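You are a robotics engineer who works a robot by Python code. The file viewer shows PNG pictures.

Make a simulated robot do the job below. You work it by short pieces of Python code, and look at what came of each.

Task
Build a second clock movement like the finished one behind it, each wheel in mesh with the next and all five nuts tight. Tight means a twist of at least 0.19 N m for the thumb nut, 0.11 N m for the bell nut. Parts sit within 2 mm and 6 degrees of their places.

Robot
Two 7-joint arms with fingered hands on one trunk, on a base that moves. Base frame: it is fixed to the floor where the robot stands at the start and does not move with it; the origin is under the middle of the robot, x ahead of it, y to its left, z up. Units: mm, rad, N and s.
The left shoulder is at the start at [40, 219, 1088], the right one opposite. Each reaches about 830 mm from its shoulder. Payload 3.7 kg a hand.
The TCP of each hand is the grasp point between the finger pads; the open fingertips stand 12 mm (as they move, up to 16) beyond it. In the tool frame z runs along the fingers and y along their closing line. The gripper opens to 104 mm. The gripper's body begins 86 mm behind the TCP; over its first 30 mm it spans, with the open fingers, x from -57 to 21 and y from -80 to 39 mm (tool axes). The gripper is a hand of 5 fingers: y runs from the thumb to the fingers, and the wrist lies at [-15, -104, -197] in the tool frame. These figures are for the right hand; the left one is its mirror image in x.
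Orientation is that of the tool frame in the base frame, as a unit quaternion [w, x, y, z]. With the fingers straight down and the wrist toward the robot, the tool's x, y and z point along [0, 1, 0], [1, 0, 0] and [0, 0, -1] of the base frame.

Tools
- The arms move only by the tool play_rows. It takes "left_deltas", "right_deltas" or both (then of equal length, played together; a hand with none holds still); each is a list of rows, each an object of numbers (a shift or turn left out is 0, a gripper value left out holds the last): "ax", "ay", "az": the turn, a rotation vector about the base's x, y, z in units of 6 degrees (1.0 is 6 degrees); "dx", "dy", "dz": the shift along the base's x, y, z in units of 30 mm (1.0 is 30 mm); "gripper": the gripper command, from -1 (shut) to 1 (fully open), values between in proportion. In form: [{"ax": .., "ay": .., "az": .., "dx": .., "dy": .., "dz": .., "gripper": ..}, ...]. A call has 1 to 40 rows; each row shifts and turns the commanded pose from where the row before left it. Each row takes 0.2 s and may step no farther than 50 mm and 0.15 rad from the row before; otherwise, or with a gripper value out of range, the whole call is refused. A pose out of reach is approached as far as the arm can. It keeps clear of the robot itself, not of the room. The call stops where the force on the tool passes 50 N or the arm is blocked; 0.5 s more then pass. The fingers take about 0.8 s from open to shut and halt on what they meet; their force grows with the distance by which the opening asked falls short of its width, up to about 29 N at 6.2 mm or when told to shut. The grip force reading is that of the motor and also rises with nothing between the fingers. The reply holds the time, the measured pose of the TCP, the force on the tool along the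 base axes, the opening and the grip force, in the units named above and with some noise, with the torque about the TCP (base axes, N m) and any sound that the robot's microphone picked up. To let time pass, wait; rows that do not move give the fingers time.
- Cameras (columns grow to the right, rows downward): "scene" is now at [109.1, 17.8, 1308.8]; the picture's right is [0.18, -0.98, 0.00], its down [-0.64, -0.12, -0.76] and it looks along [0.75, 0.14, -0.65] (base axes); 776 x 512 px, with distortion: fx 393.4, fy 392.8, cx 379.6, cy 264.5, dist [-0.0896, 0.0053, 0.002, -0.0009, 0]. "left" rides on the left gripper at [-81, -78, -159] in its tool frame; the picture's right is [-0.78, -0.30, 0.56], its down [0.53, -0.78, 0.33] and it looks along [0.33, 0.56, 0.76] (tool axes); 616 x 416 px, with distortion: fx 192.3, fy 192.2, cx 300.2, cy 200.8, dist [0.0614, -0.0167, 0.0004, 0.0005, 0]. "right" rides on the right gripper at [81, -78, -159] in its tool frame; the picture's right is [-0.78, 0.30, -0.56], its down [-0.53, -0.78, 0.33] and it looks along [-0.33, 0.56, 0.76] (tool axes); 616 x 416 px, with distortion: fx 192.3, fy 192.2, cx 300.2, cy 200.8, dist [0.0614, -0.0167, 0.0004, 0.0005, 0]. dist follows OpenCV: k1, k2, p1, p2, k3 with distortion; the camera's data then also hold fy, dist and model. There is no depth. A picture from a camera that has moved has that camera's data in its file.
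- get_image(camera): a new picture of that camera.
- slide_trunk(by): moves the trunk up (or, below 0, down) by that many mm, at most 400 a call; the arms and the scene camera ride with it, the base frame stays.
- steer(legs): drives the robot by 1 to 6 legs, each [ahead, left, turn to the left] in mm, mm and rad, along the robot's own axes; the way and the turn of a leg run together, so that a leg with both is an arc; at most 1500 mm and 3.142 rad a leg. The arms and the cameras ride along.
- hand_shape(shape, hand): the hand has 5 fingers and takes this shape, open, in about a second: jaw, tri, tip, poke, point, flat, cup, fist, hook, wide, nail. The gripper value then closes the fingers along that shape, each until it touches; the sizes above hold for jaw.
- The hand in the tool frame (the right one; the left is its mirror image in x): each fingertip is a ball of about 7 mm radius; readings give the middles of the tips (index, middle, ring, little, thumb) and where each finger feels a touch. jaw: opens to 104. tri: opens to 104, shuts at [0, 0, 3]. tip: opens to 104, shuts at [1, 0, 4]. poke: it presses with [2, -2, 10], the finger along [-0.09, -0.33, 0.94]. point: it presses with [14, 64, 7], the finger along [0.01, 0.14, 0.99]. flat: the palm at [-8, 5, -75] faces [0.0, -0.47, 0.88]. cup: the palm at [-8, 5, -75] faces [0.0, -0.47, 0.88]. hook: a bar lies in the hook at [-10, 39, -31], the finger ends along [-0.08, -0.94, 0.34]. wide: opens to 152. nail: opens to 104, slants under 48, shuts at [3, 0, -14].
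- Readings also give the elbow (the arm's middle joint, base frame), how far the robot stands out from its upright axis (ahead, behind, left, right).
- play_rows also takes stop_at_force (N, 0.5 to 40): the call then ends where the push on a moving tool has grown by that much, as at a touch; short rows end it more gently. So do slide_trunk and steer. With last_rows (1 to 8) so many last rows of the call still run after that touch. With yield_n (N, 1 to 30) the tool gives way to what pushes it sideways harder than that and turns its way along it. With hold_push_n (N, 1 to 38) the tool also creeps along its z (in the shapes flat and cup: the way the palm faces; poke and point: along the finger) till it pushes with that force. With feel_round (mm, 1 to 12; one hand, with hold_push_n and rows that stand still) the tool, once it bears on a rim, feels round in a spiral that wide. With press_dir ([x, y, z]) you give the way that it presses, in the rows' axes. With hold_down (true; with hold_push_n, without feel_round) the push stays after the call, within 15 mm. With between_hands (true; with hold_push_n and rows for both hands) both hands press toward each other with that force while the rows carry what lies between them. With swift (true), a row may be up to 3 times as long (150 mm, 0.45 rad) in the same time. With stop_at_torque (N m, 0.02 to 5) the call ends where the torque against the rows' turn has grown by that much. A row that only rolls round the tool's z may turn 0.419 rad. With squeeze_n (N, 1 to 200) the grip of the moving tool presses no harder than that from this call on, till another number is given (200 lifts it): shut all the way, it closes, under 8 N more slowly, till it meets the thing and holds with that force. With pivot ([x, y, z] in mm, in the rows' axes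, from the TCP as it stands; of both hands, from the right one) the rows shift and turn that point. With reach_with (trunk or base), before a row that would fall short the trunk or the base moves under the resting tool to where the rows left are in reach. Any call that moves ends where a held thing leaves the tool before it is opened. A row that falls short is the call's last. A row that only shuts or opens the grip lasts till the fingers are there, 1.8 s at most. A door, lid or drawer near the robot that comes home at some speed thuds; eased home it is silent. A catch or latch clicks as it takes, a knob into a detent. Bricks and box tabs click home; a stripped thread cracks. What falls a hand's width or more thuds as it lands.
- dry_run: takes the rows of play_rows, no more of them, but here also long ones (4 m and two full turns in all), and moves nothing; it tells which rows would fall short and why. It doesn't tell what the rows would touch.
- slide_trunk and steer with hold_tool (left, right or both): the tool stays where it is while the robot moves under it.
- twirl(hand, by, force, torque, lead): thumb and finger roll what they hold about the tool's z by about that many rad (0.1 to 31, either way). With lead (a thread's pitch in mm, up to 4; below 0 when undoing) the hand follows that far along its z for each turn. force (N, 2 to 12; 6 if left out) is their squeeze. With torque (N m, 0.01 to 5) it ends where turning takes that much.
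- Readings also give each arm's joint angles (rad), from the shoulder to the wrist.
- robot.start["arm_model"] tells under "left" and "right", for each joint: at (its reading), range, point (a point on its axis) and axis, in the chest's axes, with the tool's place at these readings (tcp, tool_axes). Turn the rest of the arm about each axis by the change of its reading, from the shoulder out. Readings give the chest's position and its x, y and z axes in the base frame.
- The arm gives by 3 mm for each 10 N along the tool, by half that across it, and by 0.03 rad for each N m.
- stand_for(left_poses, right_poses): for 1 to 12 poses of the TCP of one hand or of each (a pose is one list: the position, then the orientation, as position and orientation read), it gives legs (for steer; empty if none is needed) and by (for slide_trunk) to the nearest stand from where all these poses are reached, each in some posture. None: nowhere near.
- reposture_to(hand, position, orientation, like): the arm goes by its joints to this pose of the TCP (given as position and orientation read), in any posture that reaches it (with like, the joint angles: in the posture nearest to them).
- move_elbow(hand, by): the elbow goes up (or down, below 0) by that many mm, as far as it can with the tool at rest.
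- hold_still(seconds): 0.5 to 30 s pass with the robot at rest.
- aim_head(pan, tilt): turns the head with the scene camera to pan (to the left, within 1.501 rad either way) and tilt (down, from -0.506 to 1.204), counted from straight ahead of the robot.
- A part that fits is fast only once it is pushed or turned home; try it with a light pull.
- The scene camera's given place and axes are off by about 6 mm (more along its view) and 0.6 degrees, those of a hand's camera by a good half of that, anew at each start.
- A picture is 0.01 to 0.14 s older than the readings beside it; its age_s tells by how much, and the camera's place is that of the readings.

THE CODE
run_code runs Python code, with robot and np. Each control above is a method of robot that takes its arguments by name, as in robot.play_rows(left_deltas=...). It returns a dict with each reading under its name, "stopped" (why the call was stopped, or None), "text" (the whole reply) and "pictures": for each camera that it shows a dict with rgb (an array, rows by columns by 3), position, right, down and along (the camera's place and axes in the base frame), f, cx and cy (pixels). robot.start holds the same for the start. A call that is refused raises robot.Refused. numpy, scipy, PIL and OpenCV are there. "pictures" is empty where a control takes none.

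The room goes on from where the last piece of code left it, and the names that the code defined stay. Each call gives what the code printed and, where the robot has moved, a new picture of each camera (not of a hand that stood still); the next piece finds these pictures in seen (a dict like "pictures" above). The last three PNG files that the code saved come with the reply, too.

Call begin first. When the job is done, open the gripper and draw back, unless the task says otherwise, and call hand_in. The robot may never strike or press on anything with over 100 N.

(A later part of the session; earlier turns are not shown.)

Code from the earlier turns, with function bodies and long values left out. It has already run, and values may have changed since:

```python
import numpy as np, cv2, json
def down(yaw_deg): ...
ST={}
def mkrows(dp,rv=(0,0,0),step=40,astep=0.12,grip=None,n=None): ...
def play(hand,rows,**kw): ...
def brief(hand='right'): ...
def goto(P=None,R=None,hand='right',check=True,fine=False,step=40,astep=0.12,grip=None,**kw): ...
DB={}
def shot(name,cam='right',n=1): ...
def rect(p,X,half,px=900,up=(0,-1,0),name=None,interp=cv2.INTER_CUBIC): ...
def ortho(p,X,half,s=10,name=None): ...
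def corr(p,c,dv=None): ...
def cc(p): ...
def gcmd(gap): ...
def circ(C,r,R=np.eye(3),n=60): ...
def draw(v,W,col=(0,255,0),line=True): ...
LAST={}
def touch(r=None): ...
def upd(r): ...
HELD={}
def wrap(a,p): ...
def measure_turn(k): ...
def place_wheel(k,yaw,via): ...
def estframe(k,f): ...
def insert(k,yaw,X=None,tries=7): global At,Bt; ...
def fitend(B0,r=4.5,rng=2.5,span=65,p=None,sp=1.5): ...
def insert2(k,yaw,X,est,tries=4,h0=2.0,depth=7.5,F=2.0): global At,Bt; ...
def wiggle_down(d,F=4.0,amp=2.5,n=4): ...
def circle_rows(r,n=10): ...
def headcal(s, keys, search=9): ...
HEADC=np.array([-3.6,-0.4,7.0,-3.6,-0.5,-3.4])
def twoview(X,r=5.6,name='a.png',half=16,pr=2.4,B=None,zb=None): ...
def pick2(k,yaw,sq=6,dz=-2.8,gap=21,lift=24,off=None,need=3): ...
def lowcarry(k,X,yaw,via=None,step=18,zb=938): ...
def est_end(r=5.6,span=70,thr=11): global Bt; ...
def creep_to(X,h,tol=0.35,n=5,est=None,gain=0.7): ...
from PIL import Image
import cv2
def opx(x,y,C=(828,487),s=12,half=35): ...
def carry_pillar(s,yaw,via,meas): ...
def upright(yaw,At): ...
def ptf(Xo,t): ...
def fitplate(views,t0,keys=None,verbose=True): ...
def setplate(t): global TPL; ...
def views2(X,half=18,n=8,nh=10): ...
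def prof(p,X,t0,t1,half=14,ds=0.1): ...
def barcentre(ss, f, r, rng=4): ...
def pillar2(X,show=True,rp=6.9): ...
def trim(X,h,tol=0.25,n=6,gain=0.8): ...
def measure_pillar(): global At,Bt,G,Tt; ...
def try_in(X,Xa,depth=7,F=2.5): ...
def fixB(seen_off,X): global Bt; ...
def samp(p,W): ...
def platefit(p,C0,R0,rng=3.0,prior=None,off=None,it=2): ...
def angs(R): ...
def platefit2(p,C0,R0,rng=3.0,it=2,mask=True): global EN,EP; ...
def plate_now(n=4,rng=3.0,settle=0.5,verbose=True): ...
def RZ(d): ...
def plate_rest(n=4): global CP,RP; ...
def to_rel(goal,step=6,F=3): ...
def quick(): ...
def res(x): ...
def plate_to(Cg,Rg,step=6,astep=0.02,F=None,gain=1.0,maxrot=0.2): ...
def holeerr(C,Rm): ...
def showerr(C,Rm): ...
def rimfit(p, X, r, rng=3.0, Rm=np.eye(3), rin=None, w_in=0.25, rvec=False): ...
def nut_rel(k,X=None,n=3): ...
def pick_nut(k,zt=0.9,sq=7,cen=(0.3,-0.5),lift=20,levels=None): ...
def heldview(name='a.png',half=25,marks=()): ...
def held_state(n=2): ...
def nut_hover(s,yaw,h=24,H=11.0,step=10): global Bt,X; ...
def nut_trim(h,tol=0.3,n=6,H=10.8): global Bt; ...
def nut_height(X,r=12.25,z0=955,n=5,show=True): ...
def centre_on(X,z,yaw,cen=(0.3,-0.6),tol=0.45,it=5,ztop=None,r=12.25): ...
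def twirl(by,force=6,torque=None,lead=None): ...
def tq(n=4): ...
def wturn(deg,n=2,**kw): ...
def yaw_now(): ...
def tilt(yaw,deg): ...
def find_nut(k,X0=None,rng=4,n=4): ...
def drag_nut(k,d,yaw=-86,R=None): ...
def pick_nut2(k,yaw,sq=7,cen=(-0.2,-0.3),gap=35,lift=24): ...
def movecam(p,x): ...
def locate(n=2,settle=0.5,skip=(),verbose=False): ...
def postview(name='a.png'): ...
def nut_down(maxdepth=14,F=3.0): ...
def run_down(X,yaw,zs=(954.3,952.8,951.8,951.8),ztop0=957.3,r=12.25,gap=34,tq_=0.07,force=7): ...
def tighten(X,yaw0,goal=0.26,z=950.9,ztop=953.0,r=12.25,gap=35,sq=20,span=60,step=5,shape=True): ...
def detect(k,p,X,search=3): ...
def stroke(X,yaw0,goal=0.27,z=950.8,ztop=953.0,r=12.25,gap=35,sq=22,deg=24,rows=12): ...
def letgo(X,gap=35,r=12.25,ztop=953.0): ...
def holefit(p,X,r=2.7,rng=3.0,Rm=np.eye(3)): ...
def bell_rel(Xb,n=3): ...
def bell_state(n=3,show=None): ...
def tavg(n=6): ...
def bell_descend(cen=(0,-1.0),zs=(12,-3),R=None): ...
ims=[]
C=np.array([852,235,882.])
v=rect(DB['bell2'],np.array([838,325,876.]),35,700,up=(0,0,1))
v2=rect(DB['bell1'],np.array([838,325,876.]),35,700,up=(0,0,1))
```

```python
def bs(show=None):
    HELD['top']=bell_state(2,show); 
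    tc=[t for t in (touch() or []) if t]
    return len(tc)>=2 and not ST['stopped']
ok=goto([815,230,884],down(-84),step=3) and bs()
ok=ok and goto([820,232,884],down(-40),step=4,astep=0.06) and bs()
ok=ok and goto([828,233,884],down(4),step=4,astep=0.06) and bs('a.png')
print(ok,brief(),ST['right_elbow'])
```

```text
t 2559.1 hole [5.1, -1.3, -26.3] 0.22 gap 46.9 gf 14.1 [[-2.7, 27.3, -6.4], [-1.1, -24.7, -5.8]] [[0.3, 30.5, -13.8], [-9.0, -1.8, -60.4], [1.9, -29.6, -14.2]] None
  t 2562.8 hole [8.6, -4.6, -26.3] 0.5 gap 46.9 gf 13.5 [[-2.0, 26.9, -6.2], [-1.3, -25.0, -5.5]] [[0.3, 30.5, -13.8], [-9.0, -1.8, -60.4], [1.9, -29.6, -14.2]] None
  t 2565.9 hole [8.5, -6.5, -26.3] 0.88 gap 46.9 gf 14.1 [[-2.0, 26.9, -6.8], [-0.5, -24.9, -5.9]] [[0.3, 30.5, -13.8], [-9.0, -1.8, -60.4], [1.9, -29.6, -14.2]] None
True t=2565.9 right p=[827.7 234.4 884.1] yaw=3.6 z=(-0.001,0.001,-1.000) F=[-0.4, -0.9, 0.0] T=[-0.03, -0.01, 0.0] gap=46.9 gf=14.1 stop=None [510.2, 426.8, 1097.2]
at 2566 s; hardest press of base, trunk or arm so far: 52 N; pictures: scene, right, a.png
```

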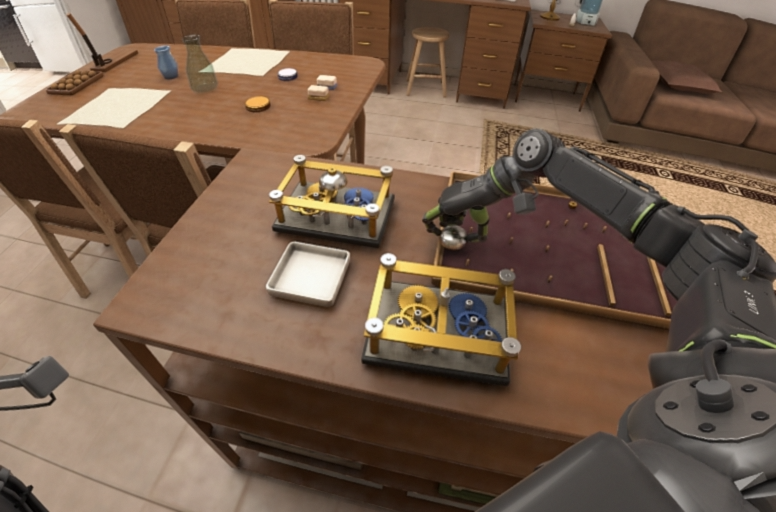

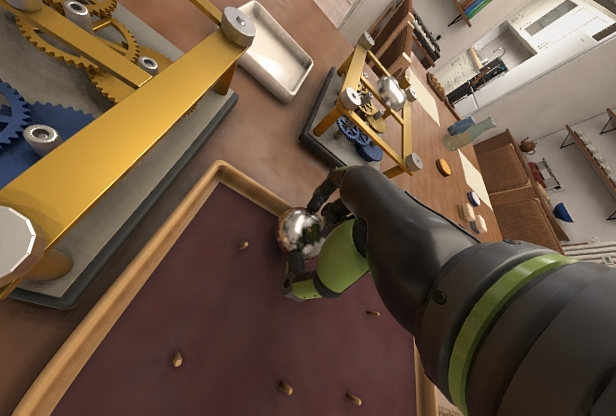

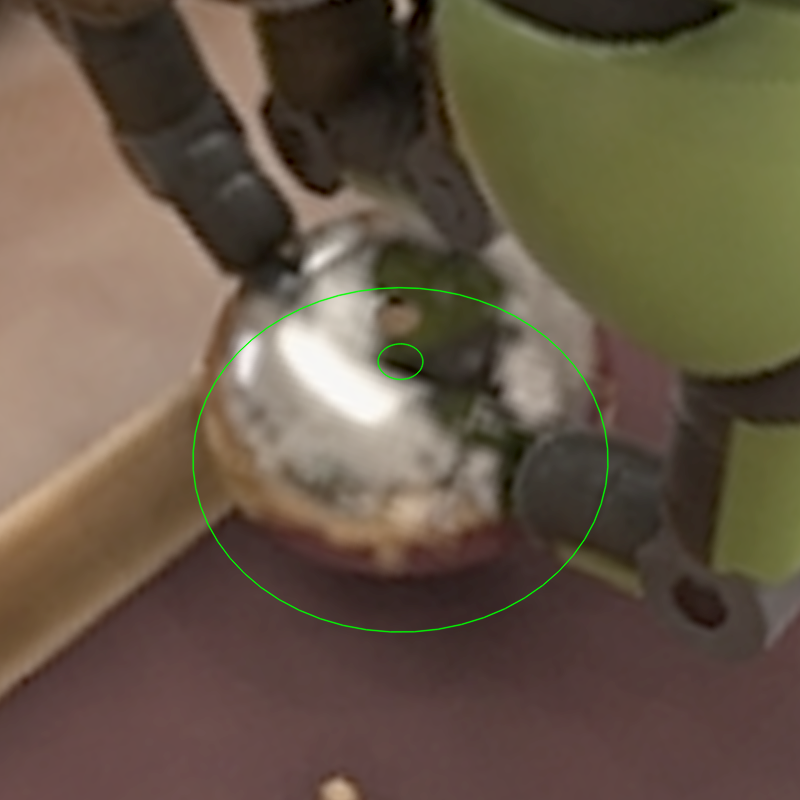

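```python
HELD['top']=np.array([4.2,-1.4,-26.3])
WC=np.array([853.8,235.0]); wdir=np.array([np.cos(np.radians(-86)),np.sin(np.radians(-86))]); wn=np.array([-wdir[1],wdir[0]])
cT=np.array([1.5,-0.6,-6.3])
ok=goto(np.r_[WC-(down(4)@cT)[:2],884],down(4),step=4)
for i in range(4):
    locate(n=4); c=LAST['P']+LAST['R']@cT; e=(c[:2]-WC)@wn
    print(np.round(c,1),round(e,2),list(LAST['ob']),ST['right_position'],[t for t in (touch() or []) if t])
    if abs(e)<0.6: break
    play('right',mkrows(np.r_[-0.85*e*wn,0],n=2))
v=rect(LAST['p'],np.r_[WC,885],60,900,up=(0,0,1)); v['rgb']=(255*(v['rgb']/255.)**0.7).astype(np.uint8)
for o in (-4,0,4):
    for s0,s1 in ((-70,-32),(32,70)):
        draw(v,np.array([np.r_[WC+o*wn+s*wdir,882] for s in (s0,s1)]),(255,0,0) if o==0 else (0,255,0))
draw(v,circ(c,26.7),(0,255,255))
Image.fromarray(v['rgb']).save('a.png')
```

```text
[854.8 233.4 889.1] 0.85 ['a_G2', 'f_N3', 'f_B2'] [855.1, 230.6, 883.6] [[-2.0, 27.1, -8.3], [-2.0, -26.0, -6.0]]
[853.9 233.4 890.2] -0.01 ['a_G2'] [854.2, 231.8, 884.1] [[-1.9, 26.9, -7.8], [-1.6, -26.1, -5.9]]
at 2569 s; hardest press of base, trunk or arm so far: 52 N; pictures: scene, right, a.png
```

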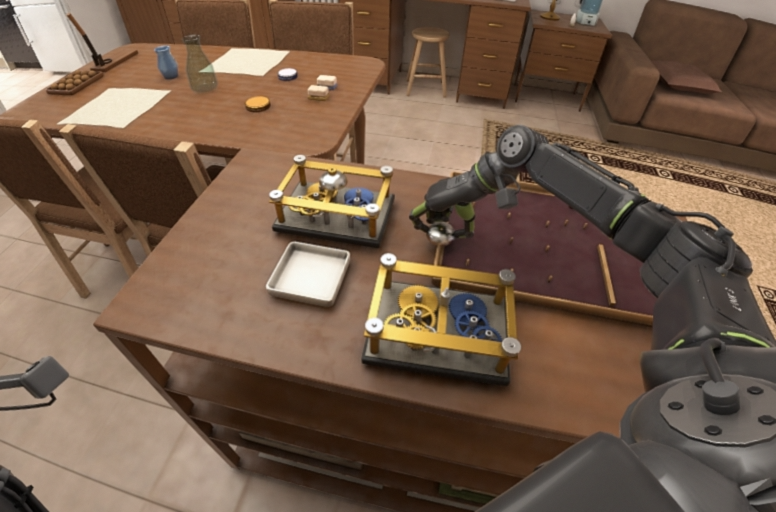

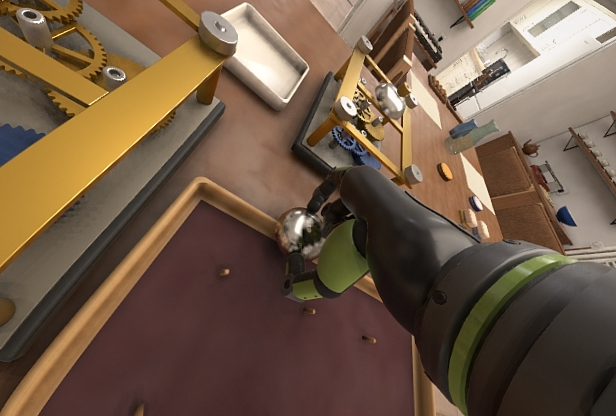

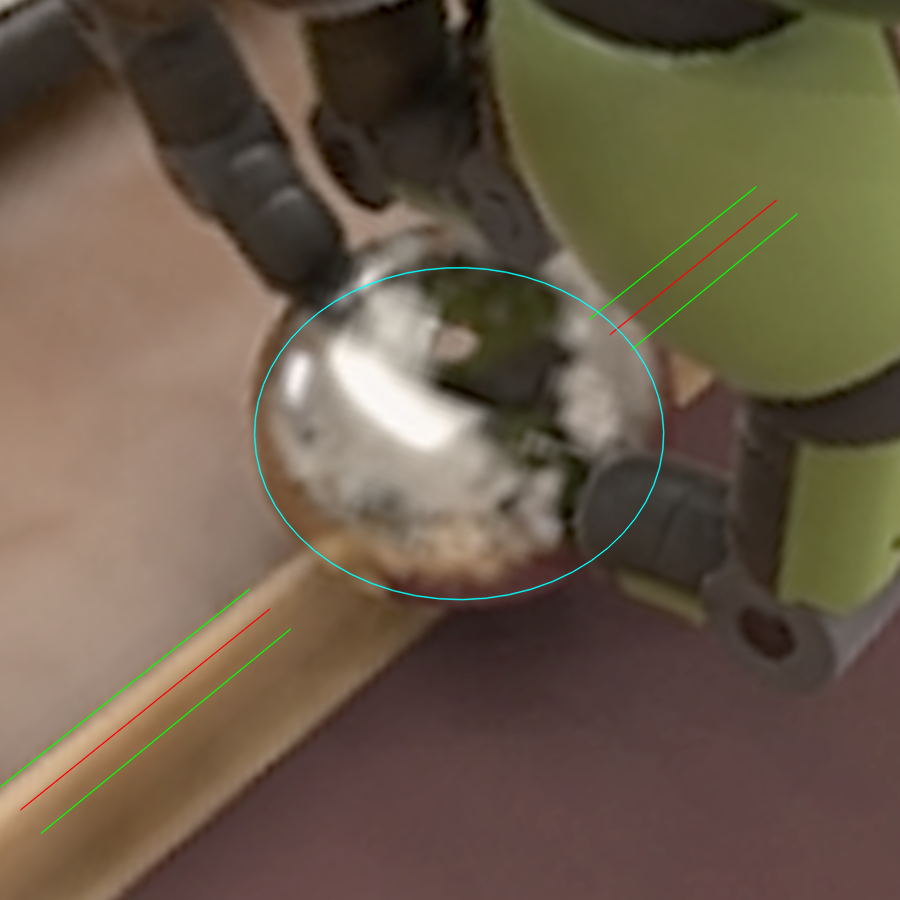

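```python
play('right',mkrows([0,0,-11],n=14),stop_at_force=2.0); print(brief(),touch())
tavg(2)
locate(n=4); c=LAST['P']+LAST['R']@cT; e=(c[:2]-WC)@wn; print(np.round(c,1),round(e,2),list(LAST['ob']))
def wallview(c=None):
    v=rect(LAST['p'],np.r_[WC,885],60,900,up=(0,0,1)); v['rgb']=(255*(v['rgb']/255.)**0.7).astype(np.uint8)
    for o in (-4,0,4):
        for s0,s1 in ((-70,-32),):
            draw(v,np.array([np.r_[WC+o*wn+s*wdir,882] for s in (s0,s1)]),(255,0,0) if o==0 else (0,255,0))
    if c is not None: draw(v,circ(c,26.7),(0,255,255)); draw(v,circ(c+[0,0,20],2.7),(0,255,255))
    s=corr(shot('tmp2','scene',6),np.zeros(6),HEADC)
    w=rect(s,np.r_[WC,885],60,900,up=(0,0,1))
    Image.fromarray(np.hstack([v['rgb'],w['rgb']])).save('a.png')
wallview(c)
```

```text
t=2571.3 right p=[854.2 231.6 879.6] yaw=4.3 z=(-0.003,0.003,-1.000) F=[-0.5, -0.3, 0.1] T=[0.02, -0.01, 0.0] gap=46.1 gf=13.8 stop=stopped in row 9 (right hand): the force on the tool changed by as much as was asked; the commanded pose now lies on the row's line, as far along as the tool got [[-1.4, 26.3, -7.6], None, None, None, [-0.7, -24.9, -6.1]]
  z 879.7 gap 46.1 gf 14.4 F [0.4, 0.0, -0.0] 
     idx c[2.2, 30.6, -12.2] d[-4.0, -3.8, 4.2] |6.9| ang 38 n2
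     thb c[1.9, -29.5, -13.8] d[-2.4, 4.3, 8.2] |9.5| ang 59 n2
[854.1 234.1 885.5] 0.22 ['a_G2', 'f_N3', 'f_B2']
at 2573 s; hardest press of base, trunk or arm so far: 52 N; pictures: scene, right, a.png
```

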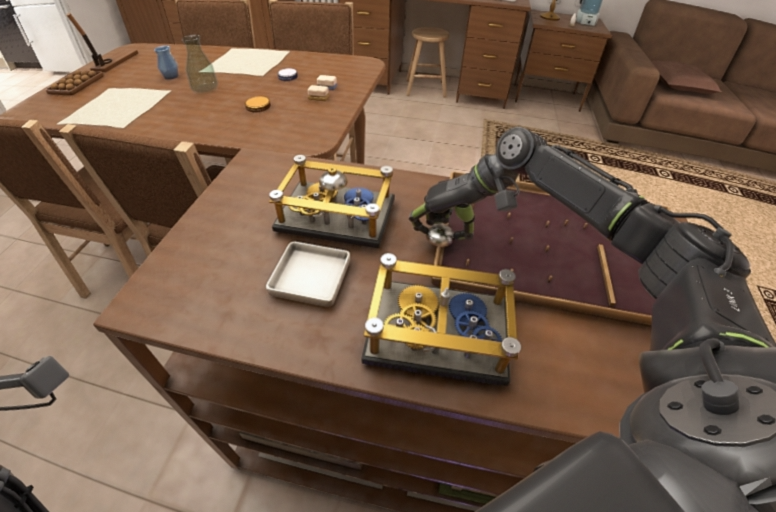

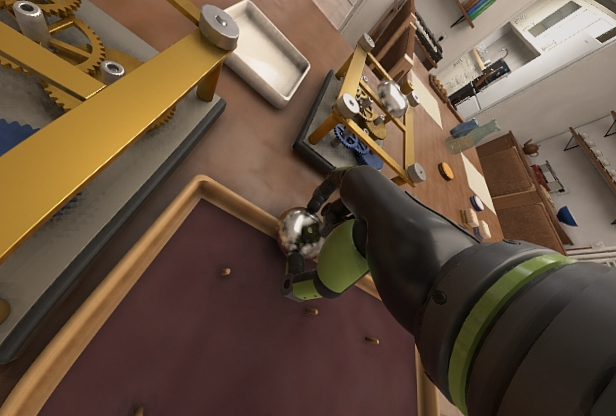

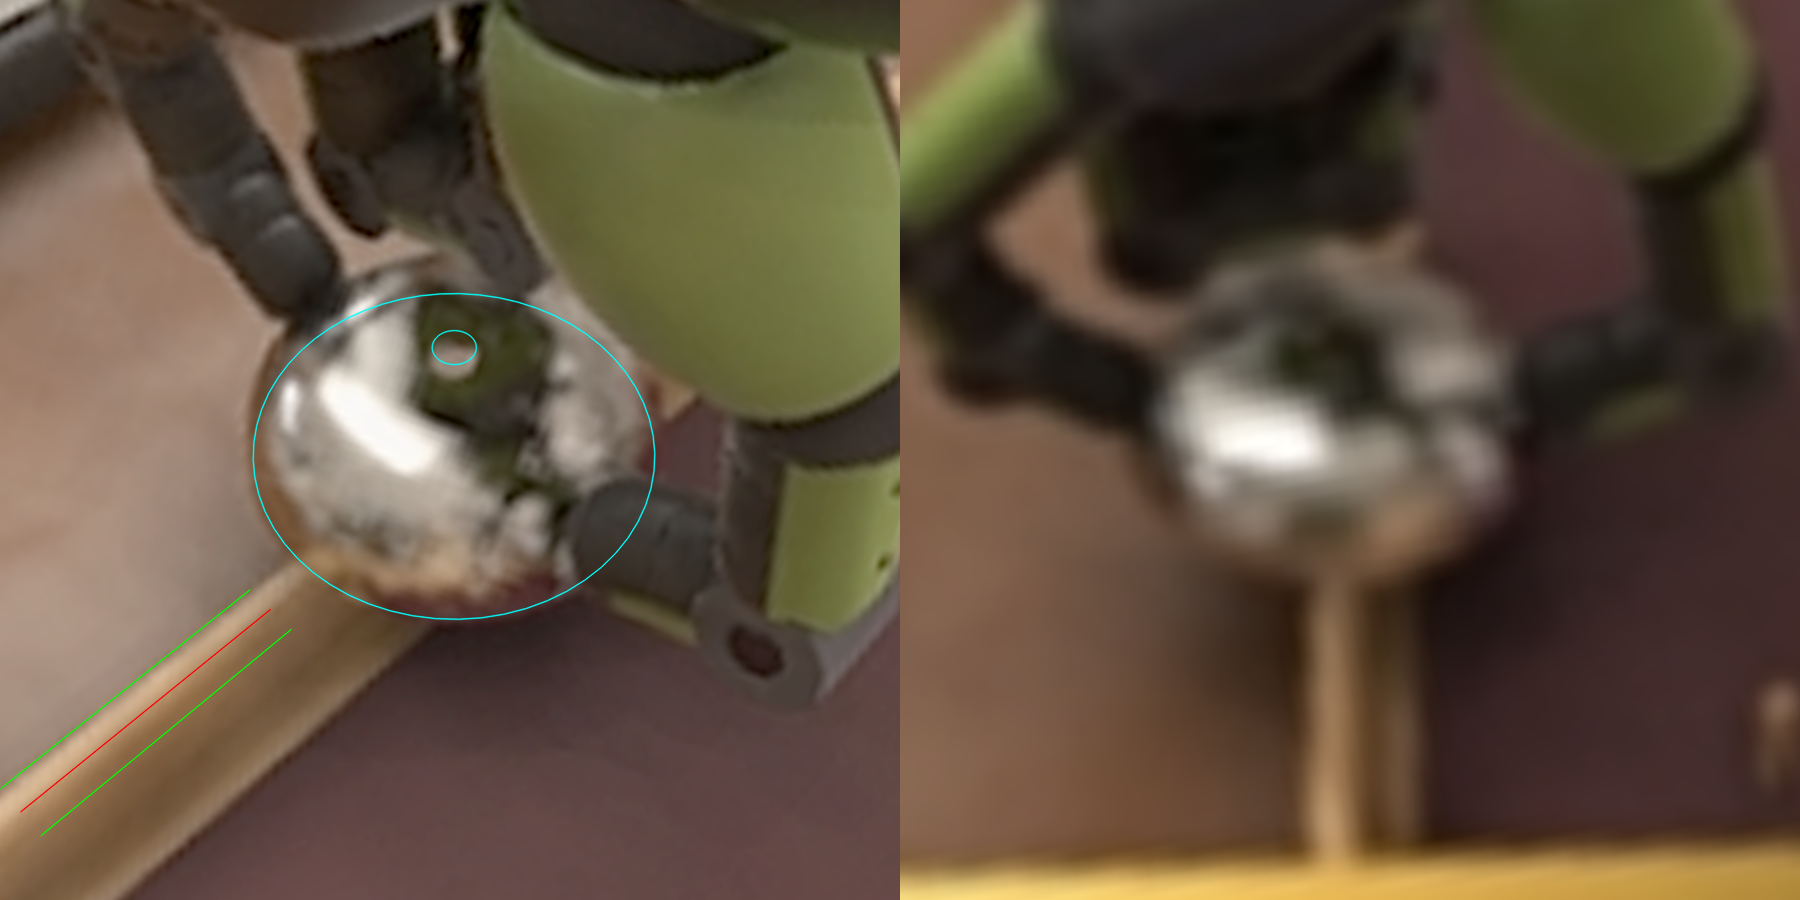

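```python
play('right',mkrows([0,0,0],n=6),hold_push_n=2.0,press_dir=[0,0,-1]); print(brief()); tavg(2)
locate(n=4); c=LAST['P']+LAST['R']@cT; e=(c[:2]-WC)@wn; print(np.round(c,1),round(e,2),list(LAST['ob']))
wallview(c)
```

```text
t=2574.2 right p=[853.8 231.4 879.2] yaw=4.1 z=(-0.000,0.003,-1.000) F=[0.3, 0.0, 2.7] T=[0.02, -0.02, -0.06] gap=46.3 gf=13.7 stop=None
  z 879.2 gap 46.3 gf 14.1 F [0.2, 0.0, 2.4] 
     idx c[1.0, 30.6, -13.5] d[-2.8, -3.5, 5.4] |7.0| ang 51 n2
     thb c[2.1, -29.8, -14.1] d[-1.6, 4.7, 8.4] |9.7| ang 60 n2
[854.  233.6 885.5] 0.1 ['a_G2']
at 2576 s; hardest press of base, trunk or arm so far: 52 N; pictures: scene, a.png
```

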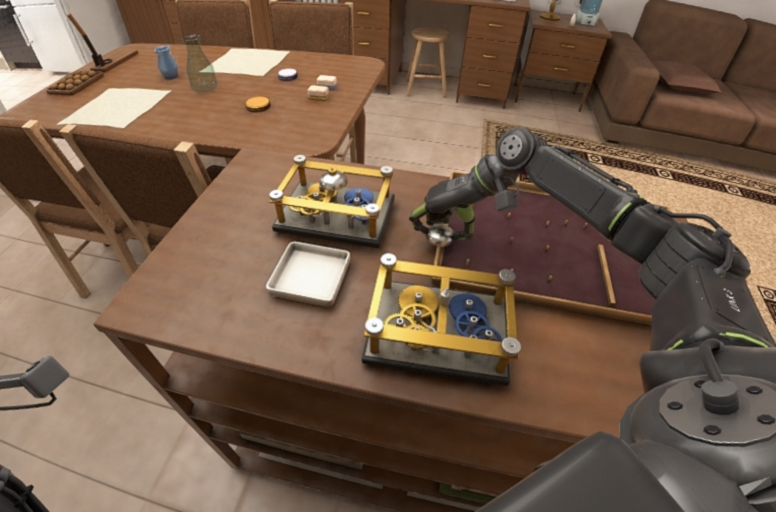

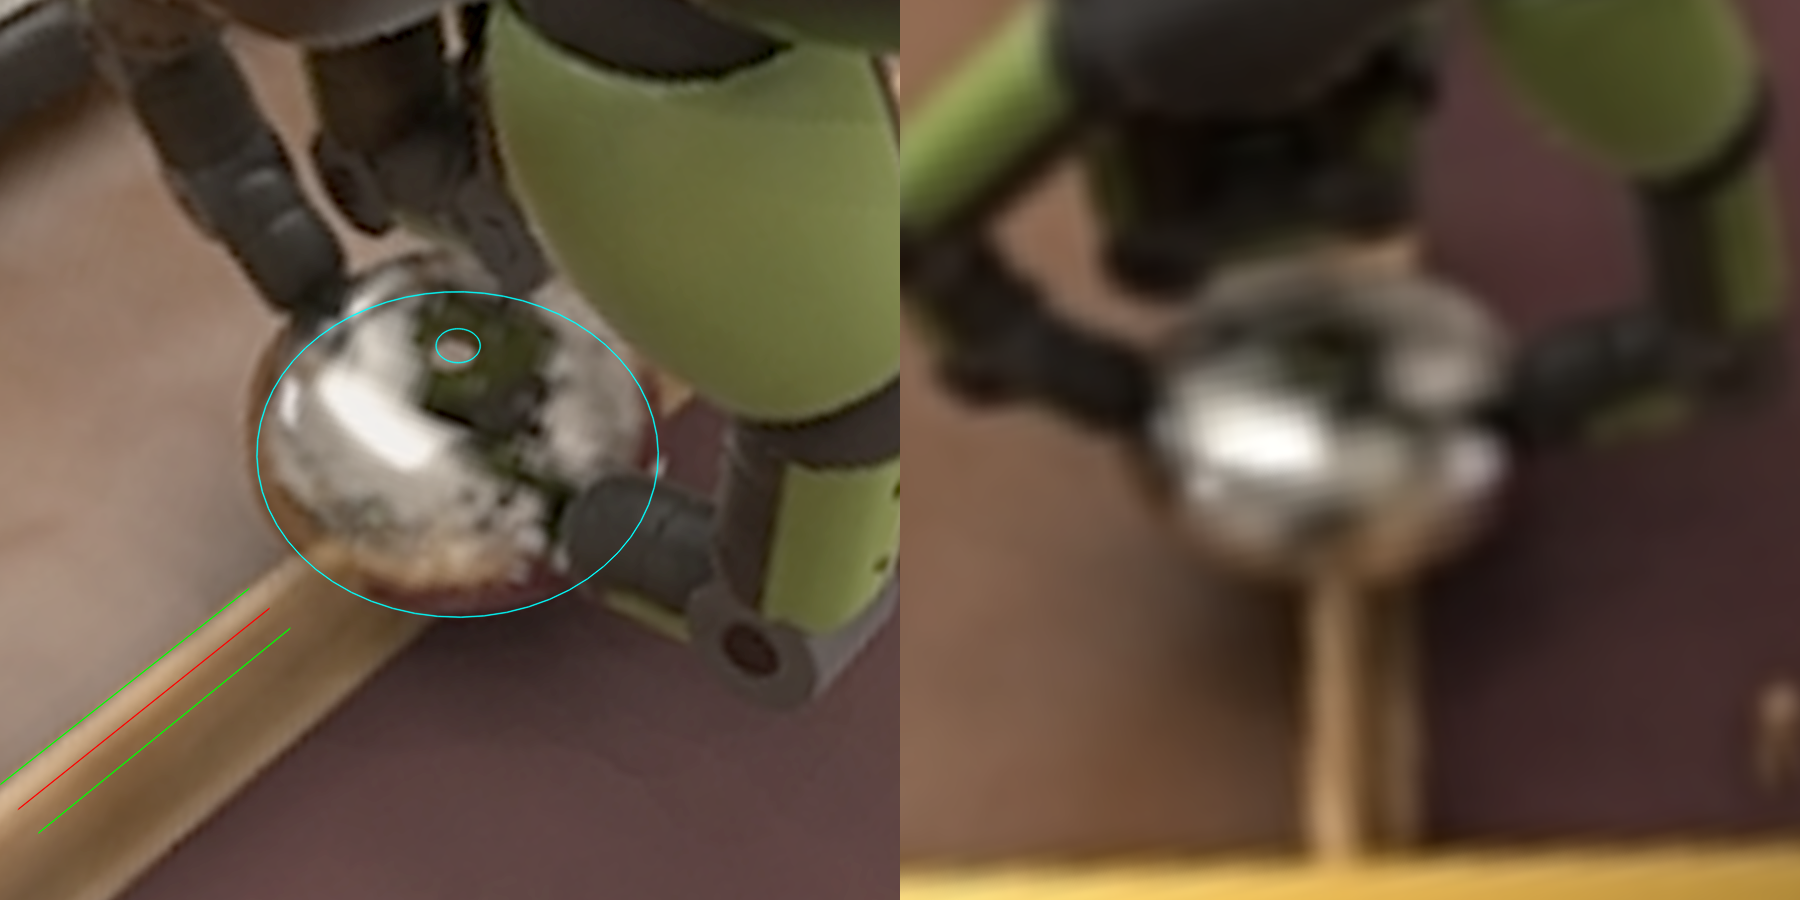

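```python
play('right',mkrows([0,0,0],grip=-1,n=1)+mkrows([0,0,0],n=2),hold_push_n=2.0,press_dir=[0,0,-1],squeeze_n=3); print(brief()); tavg(2)
for i in range(3):
    play('right',mkrows([0,0,-1.2],n=2),stop_at_force=5); print(brief()); tavg(2)
    if ST['right_finger_gap']<44.5 or ST['stopped']: break
locate(n=4); c=LAST['P']+LAST['R']@cT; e=(c[:2]-WC)@wn; print(np.round(c,1),round(e,2),list(LAST['ob']))
wallview(c)
```

```text
t=2576.8 right p=[853.7 231.5 878.5] yaw=4.1 z=(-0.001,0.001,-1.000) F=[-0.5, 0.2, 0.7] T=[0.06, 0.03, -0.01] gap=45.9 gf=3.2 stop=None
  z 878.5 gap 45.9 gf 3.0 F [-0.1, -0.0, 0.7] 
     idx c[1.6, 32.5, -13.1] d[-2.7, -4.6, 4.5] |7.0| ang 41 n2
     thb c[1.5, -30.1, -14.8] d[-3.1, 6.0, 7.4] |10.0| ang 48 n2
t=2578.4 right p=[853.8 231.6 878.5] yaw=4.1 z=(-0.001,0.001,-1.000) F=[-0.9, -0.4, 1.0] T=[0.01, -0.03, 0.02] gap=45.9 gf=3.0 stop=None
  z 879.6 gap 45.9 gf 2.8 F [-0.1, -0.1, 0.7] 
     idx c[1.6, 32.5, -13.1] d[-2.4, -4.4, 3.8] |6.3| ang 37 n2
     thb c[1.5, -30.1, -14.8] d[-3.4, 5.7, 8.0] |10.3| ang 50 n2
t=2580.0 right p=[854.2 231.4 879.3] yaw=4.1 z=(-0.000,0.003,-1.000) F=[-0.2, 1.0, 3.4] T=[0.01, -0.02, 0.03] gap=45.9 gf=3.1 stop=None
  z 879.3 gap 45.5 gf 2.8 F [0.2, -0.0, 2.7] 
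     idx c[1.2, 31.8, -14.5] d[-1.8, -3.5, 5.5] |6.8| ang 54 n2
     thb c[1.5, -30.1, -14.8] d[-4.0, 6.2, 7.0] |10.2| ang 43 n2
t=2581.8 right p=[853.9 231.8 879. ] yaw=4.1 z=(0.000,0.000,-1.000) F=[1.1, -0.2, 3.3] T=[0.0, -0.02, 0.01] gap=45.7 gf=3.3 stop=None
  z 879.0 gap 45.7 gf 2.5 F [0.8, -0.2, 4.1] 
     idx c[0.9, 31.1, -14.5] d[-1.9, -3.9, 4.8] |6.4| ang 48 n2
     thb c[1.5, -30.1, -14.8] d[-2.4, 5.2, 7.1] |9.2| ang 51 n2
[855.5 233.1 883.5] 1.58 ['f_B2']
at 2583 s; hardest press of base, trunk or arm so far: 52 N; pictures: scene, a.png
```

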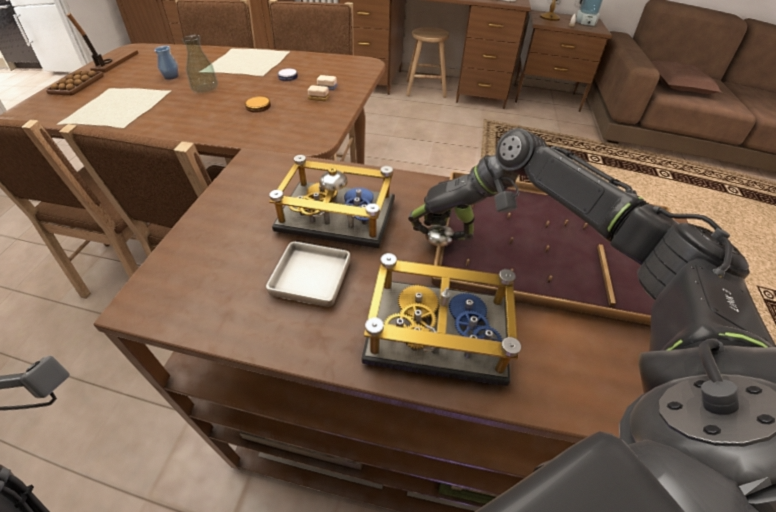

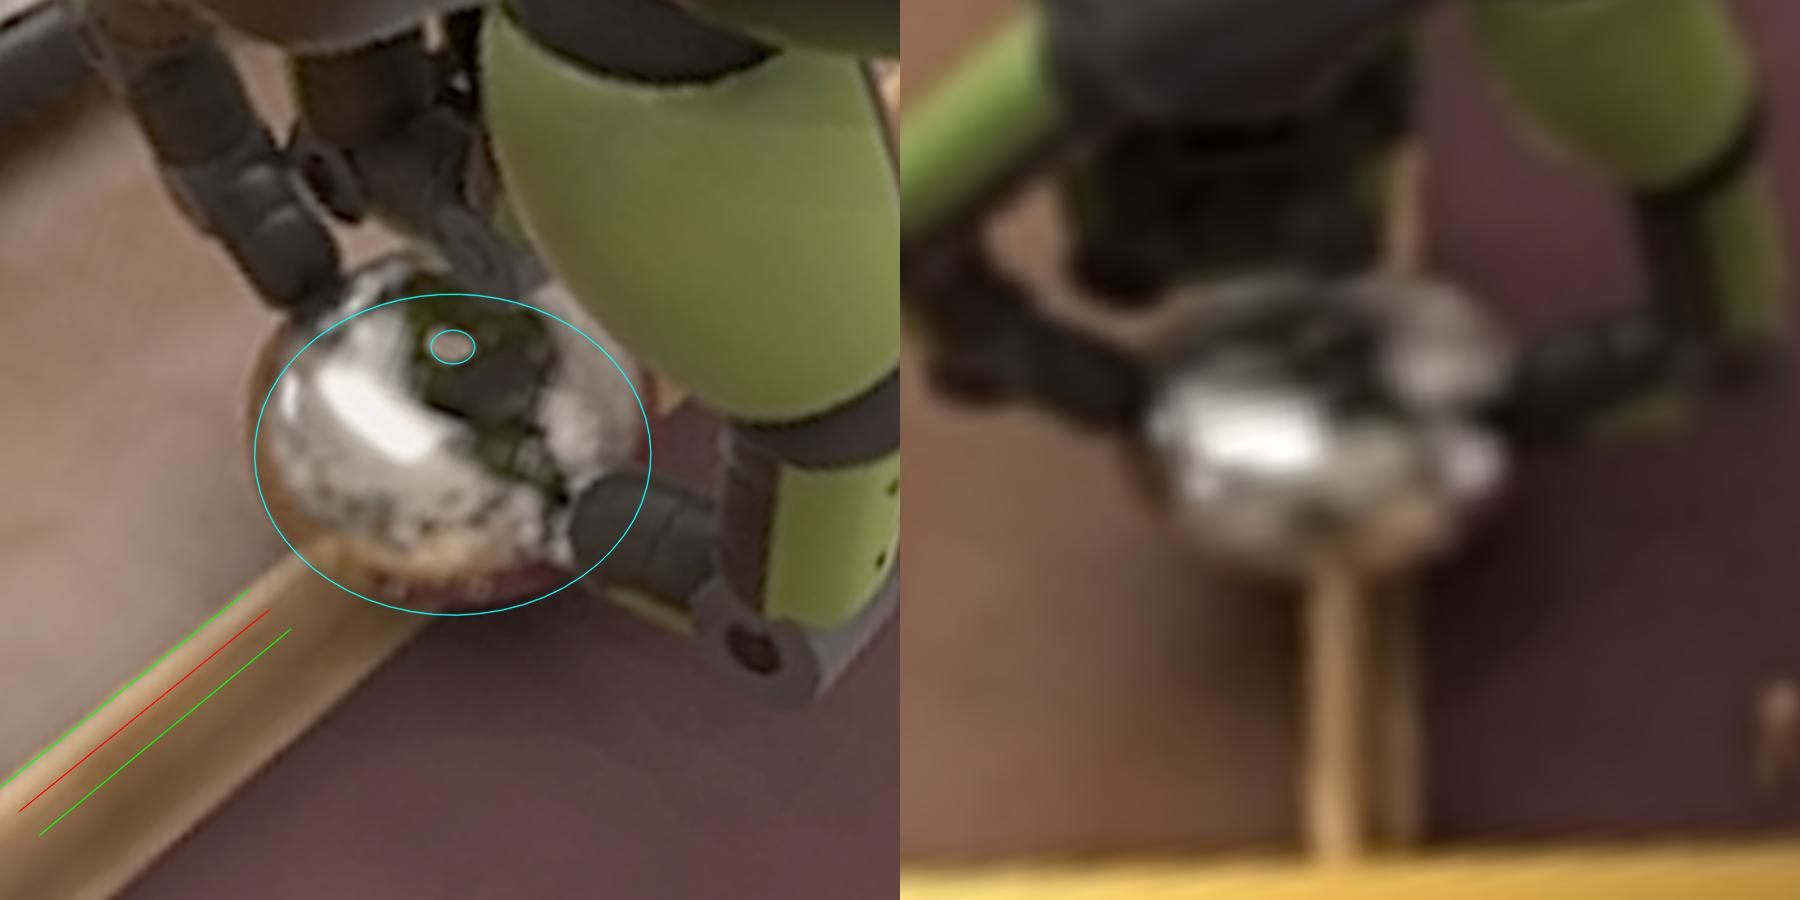

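```python
play('right',mkrows([0,0,0],n=5),hold_push_n=1.2,press_dir=[0,0,-1]); print(brief())
play('right',mkrows([0,0,0],grip=gcmd(52),n=3)); print(brief(),touch())
upd(robot.hold_still(seconds=1.5)); print(touch())
locate(n=4); print(list(LAST['ob']))
wallview(np.array([854.0,233.6,885.5]))
```

```text
t=2584.6 right p=[855.1 231.5 878.4] yaw=4.1 z=(-0.000,0.003,-1.000) F=[1.2, 0.1, 1.4] T=[0.01, -0.02, -0.01] gap=45.5 gf=3.1 stop=None
t=2586.1 right p=[854.2 231.1 878.1] yaw=4.2 z=(-0.000,0.003,-1.000) F=[1.0, 0.1, -0.1] T=[0.03, 0.02, 0.01] gap=52.2 gf=0.0 stop=None None
None
[]
at 2588 s; hardest press of base, trunk or arm so far: 52 N; pictures: scene, right, a.png
```

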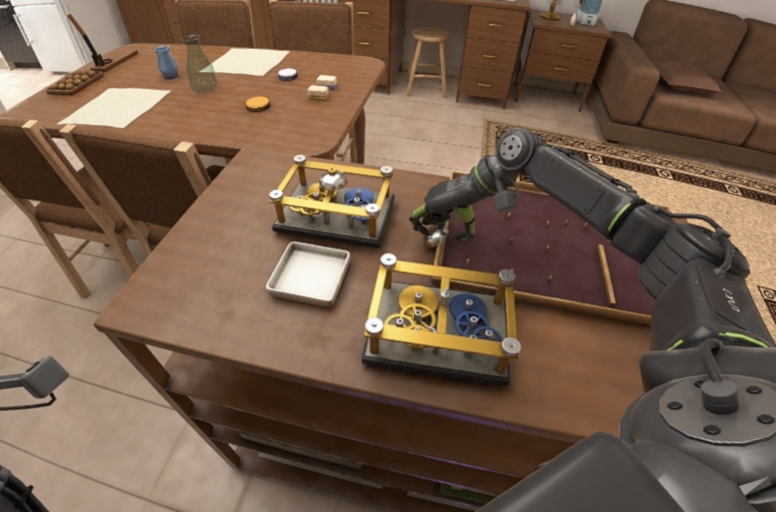

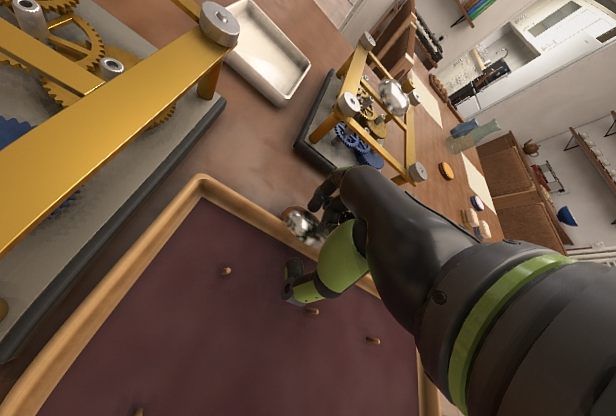

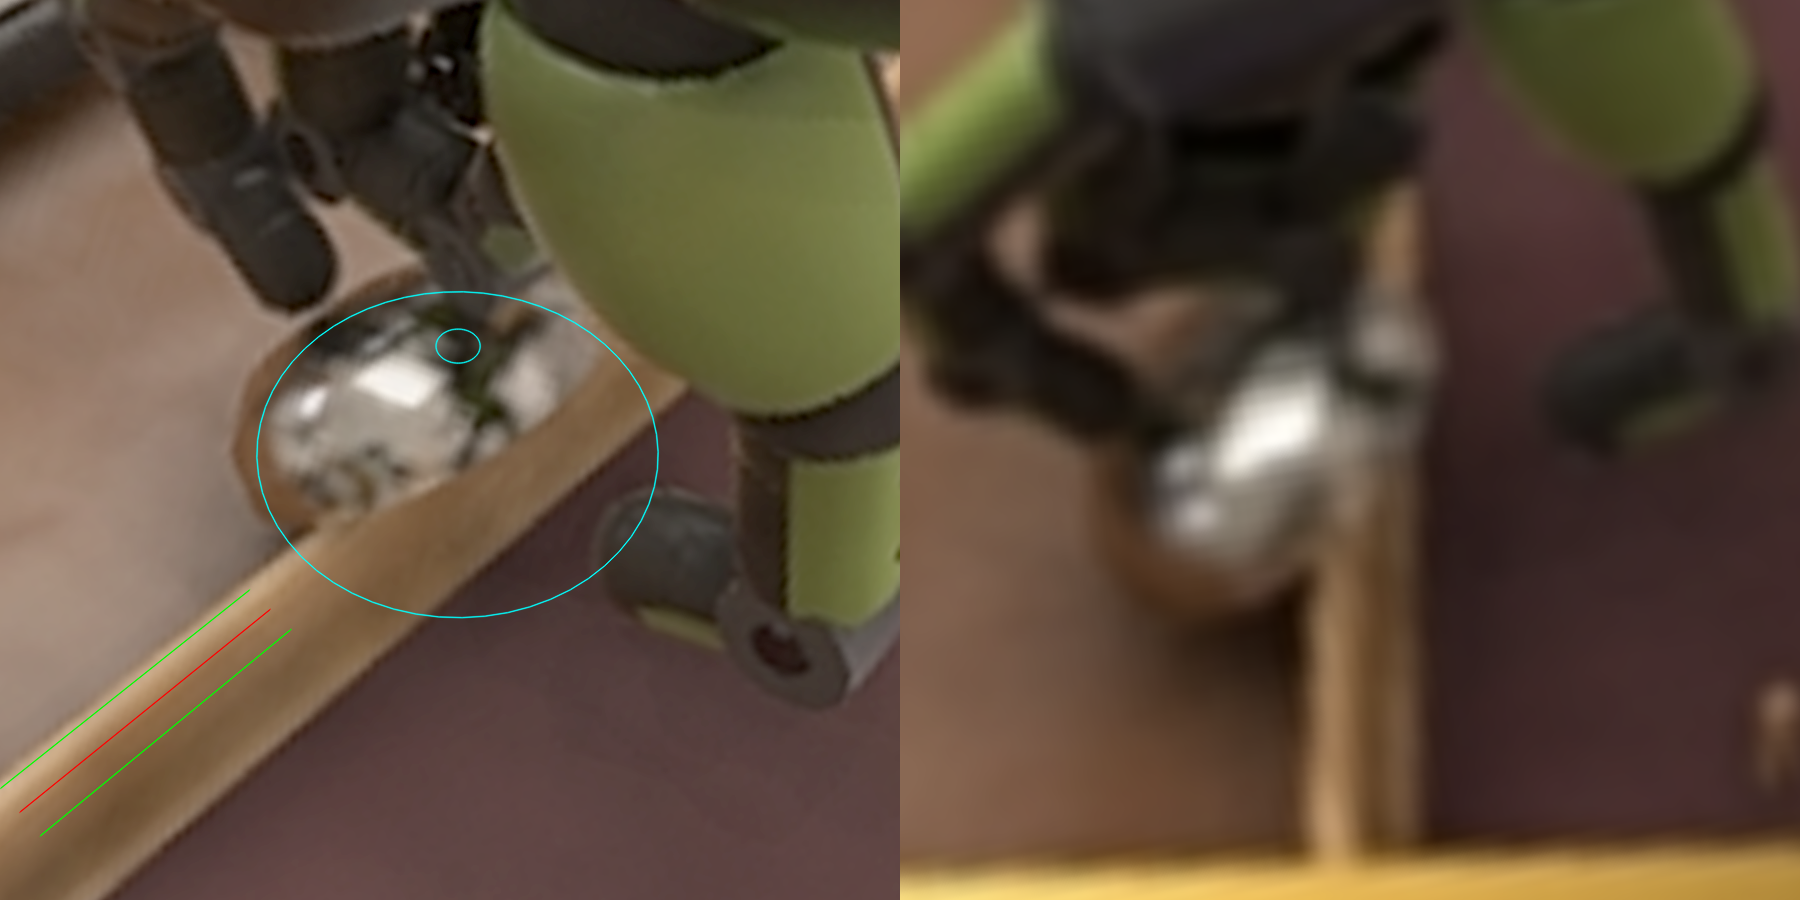

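```python
play('right',mkrows([0,0,45],step=6),stop_at_force=3); print(brief())
ok=goto([850,235,945],down(-60),step=15,astep=0.1)
upd(robot.hand_shape(shape='poke',hand='right'))
ok=ok and goto([835,232,935],down(-86),step=15,astep=0.1)
locate(n=6,verbose=True); print(list(LAST['ob']),brief())
WCb=np.array([866,234,880.])
v=rect(LAST['p'],WCb,55,800,up=(0,0,1)); v['rgb']=(255*(v['rgb']/255.)**0.7).astype(np.uint8)
s=corr(shot('tmp2','scene',8),np.zeros(6),HEADC); w=rect(s,WCb,55,800,up=(0,0,1))
def tcirc(c,r,al,n=48):
    th=np.linspace(0,2*np.pi,n); ex=np.array([np.cos(al)*wn[0],np.cos(al)*wn[1],-np.sin(al)]); ey=np.r_[wdir,0]
    return c+r*np.cos(th)[:,None]*ex+r*np.sin(th)[:,None]*ey
al=np.radians(41); c0=np.array([863.7,234,879.7]); ax_=np.array([np.sin(al)*wn[0],np.sin(al)*wn[1],np.cos(al)])
for q in (v,w):
    draw(q,tcirc(c0,26.5,al),(0,255,255)); draw(q,tcirc(c0+20*ax_,2.7,al),(0,255,255))
Image.fromarray(np.hstack([v['rgb'],w['rgb']])).save('a.png')
```

```text
t=2590.3 right p=[852.9 231.6 922.4] yaw=4.1 z=(-0.001,0.001,-1.000) F=[-0.6, -0.1, 0.7] T=[0.05, 0.01, -0.04] gap=52.2 gf=0.1 stop=None
loc [834.5 231.7 936.2] read [833.9 232.3 936.3] cam [834.8 232.5 936.2] n 2 rms 0.06
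['f_B2', 'f_B3'] t=2596.7 right p=[833.9 232.3 936.3] yaw=-86.0 z=(-0.002,-0.000,-1.000) F=[0.4, 0.3, 1.1] T=[0.04, 0.0, 0.0] gap=0.0 gf=0.1 stop=None
at 2597 s; hardest press of base, trunk or arm so far: 52 N; pictures: scene, right, a.png
```

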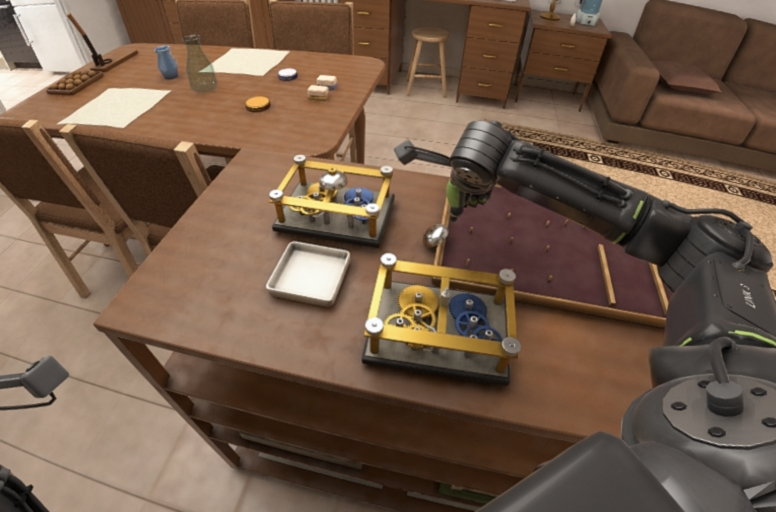

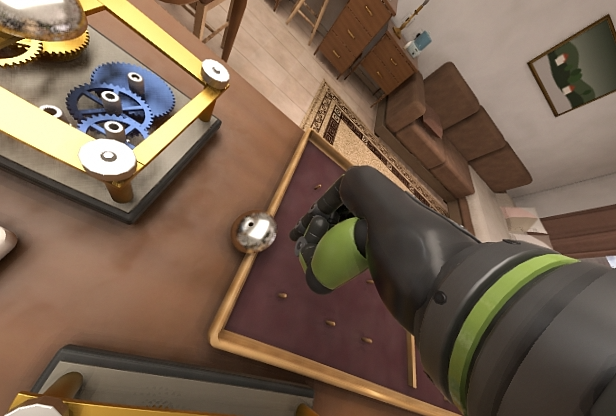

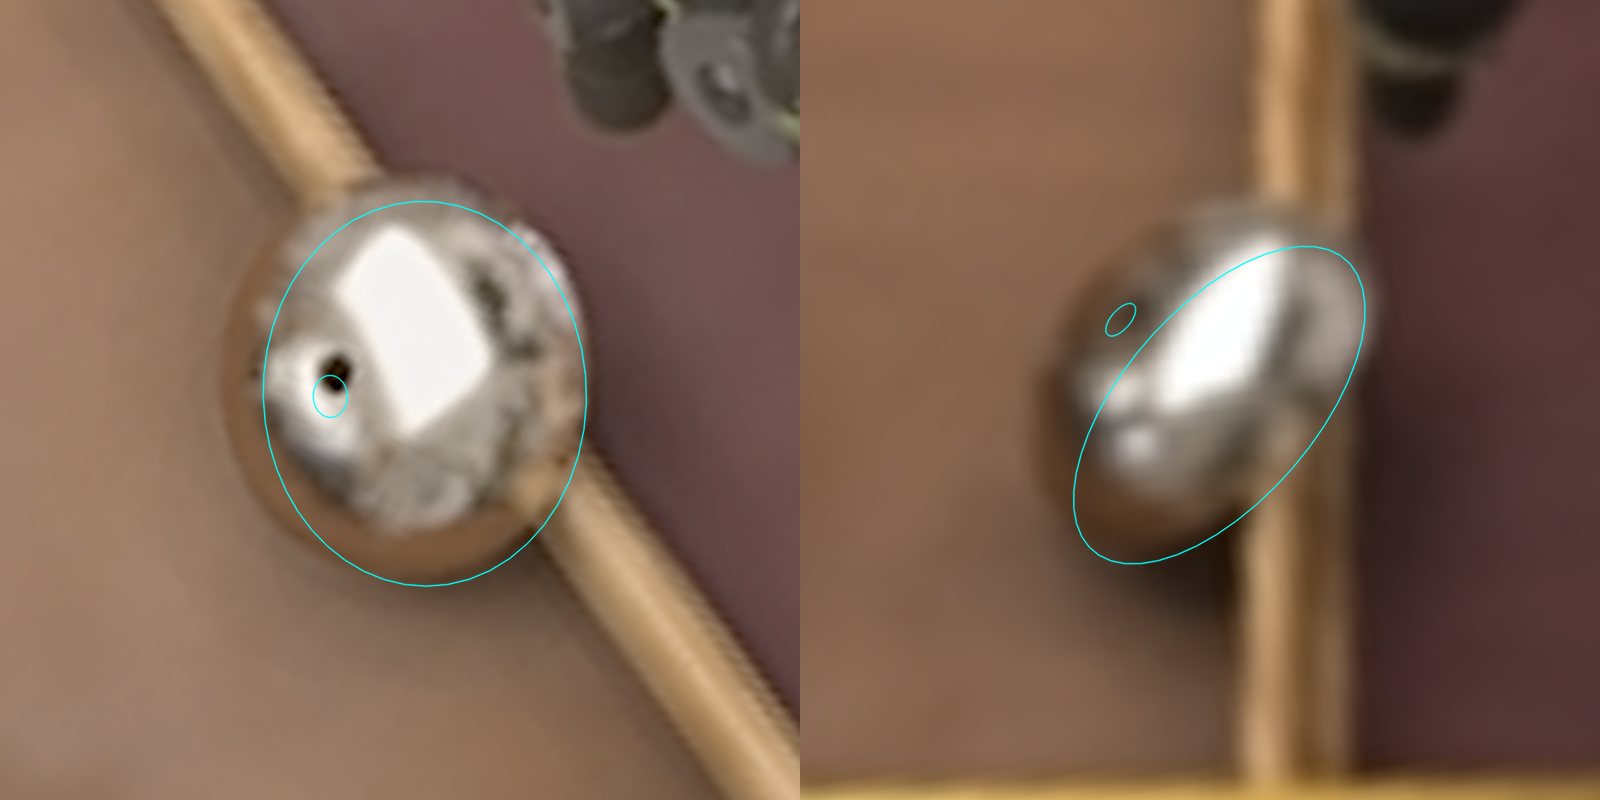

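```python
R=down(-86); tipc=np.array([2.1,0,2.1])
p0=np.array([831.0,229.3,896.0])
ok=goto(p0-R@tipc+[0,0,20],R,step=10)
play('right',mkrows([0,0,-20],step=4),stop_at_force=2.5); print(brief(),touch())
play('right',mkrows(np.r_[wn*16,0],step=1.5),stop_at_force=3); print(brief(),touch())
s=corr(shot('tmp2','scene',6),np.zeros(6),HEADC); w=rect(s,WCb,55,600,up=(0,0,1))
play('right',mkrows(np.r_[wn*8,-1],step=1.2),stop_at_force=3); print(brief(),touch())
s=corr(shot('tmp2','scene',6),np.zeros(6),HEADC); w2=rect(s,WCb,55,600,up=(0,0,1))
locate(n=3); v=rect(LAST['p'],WCb,55,600,up=(0,0,1))
Image.fromarray(np.hstack([w['rgb'],w2['rgb'],v['rgb']])).save('a.png')
```

```text
t=2599.6 right p=[829.6 227.3 899. ] yaw=-86.0 z=(-0.002,-0.000,-1.000) F=[-0.1, 0.1, 0.1] T=[0.0, -0.02, -0.01] gap=0.0 gf=0.0 stop=None None
t=2602.3 right p=[846.4 228.2 897.7] yaw=-86.0 z=(-0.002,-0.000,-1.000) F=[-0.5, 0.1, 0.3] T=[-0.02, 0.02, 0.02] gap=0.0 gf=0.1 stop=None None
t=2603.9 right p=[852.6 229.6 897.5] yaw=-86.0 z=(-0.002,-0.000,-1.000) F=[0.5, -0.7, -0.4] T=[-0.05, -0.01, -0.02] gap=0.0 gf=0.1 stop=None None
at 2604 s; hardest press of base, trunk or arm so far: 52 N; pictures: scene, right, a.png
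```

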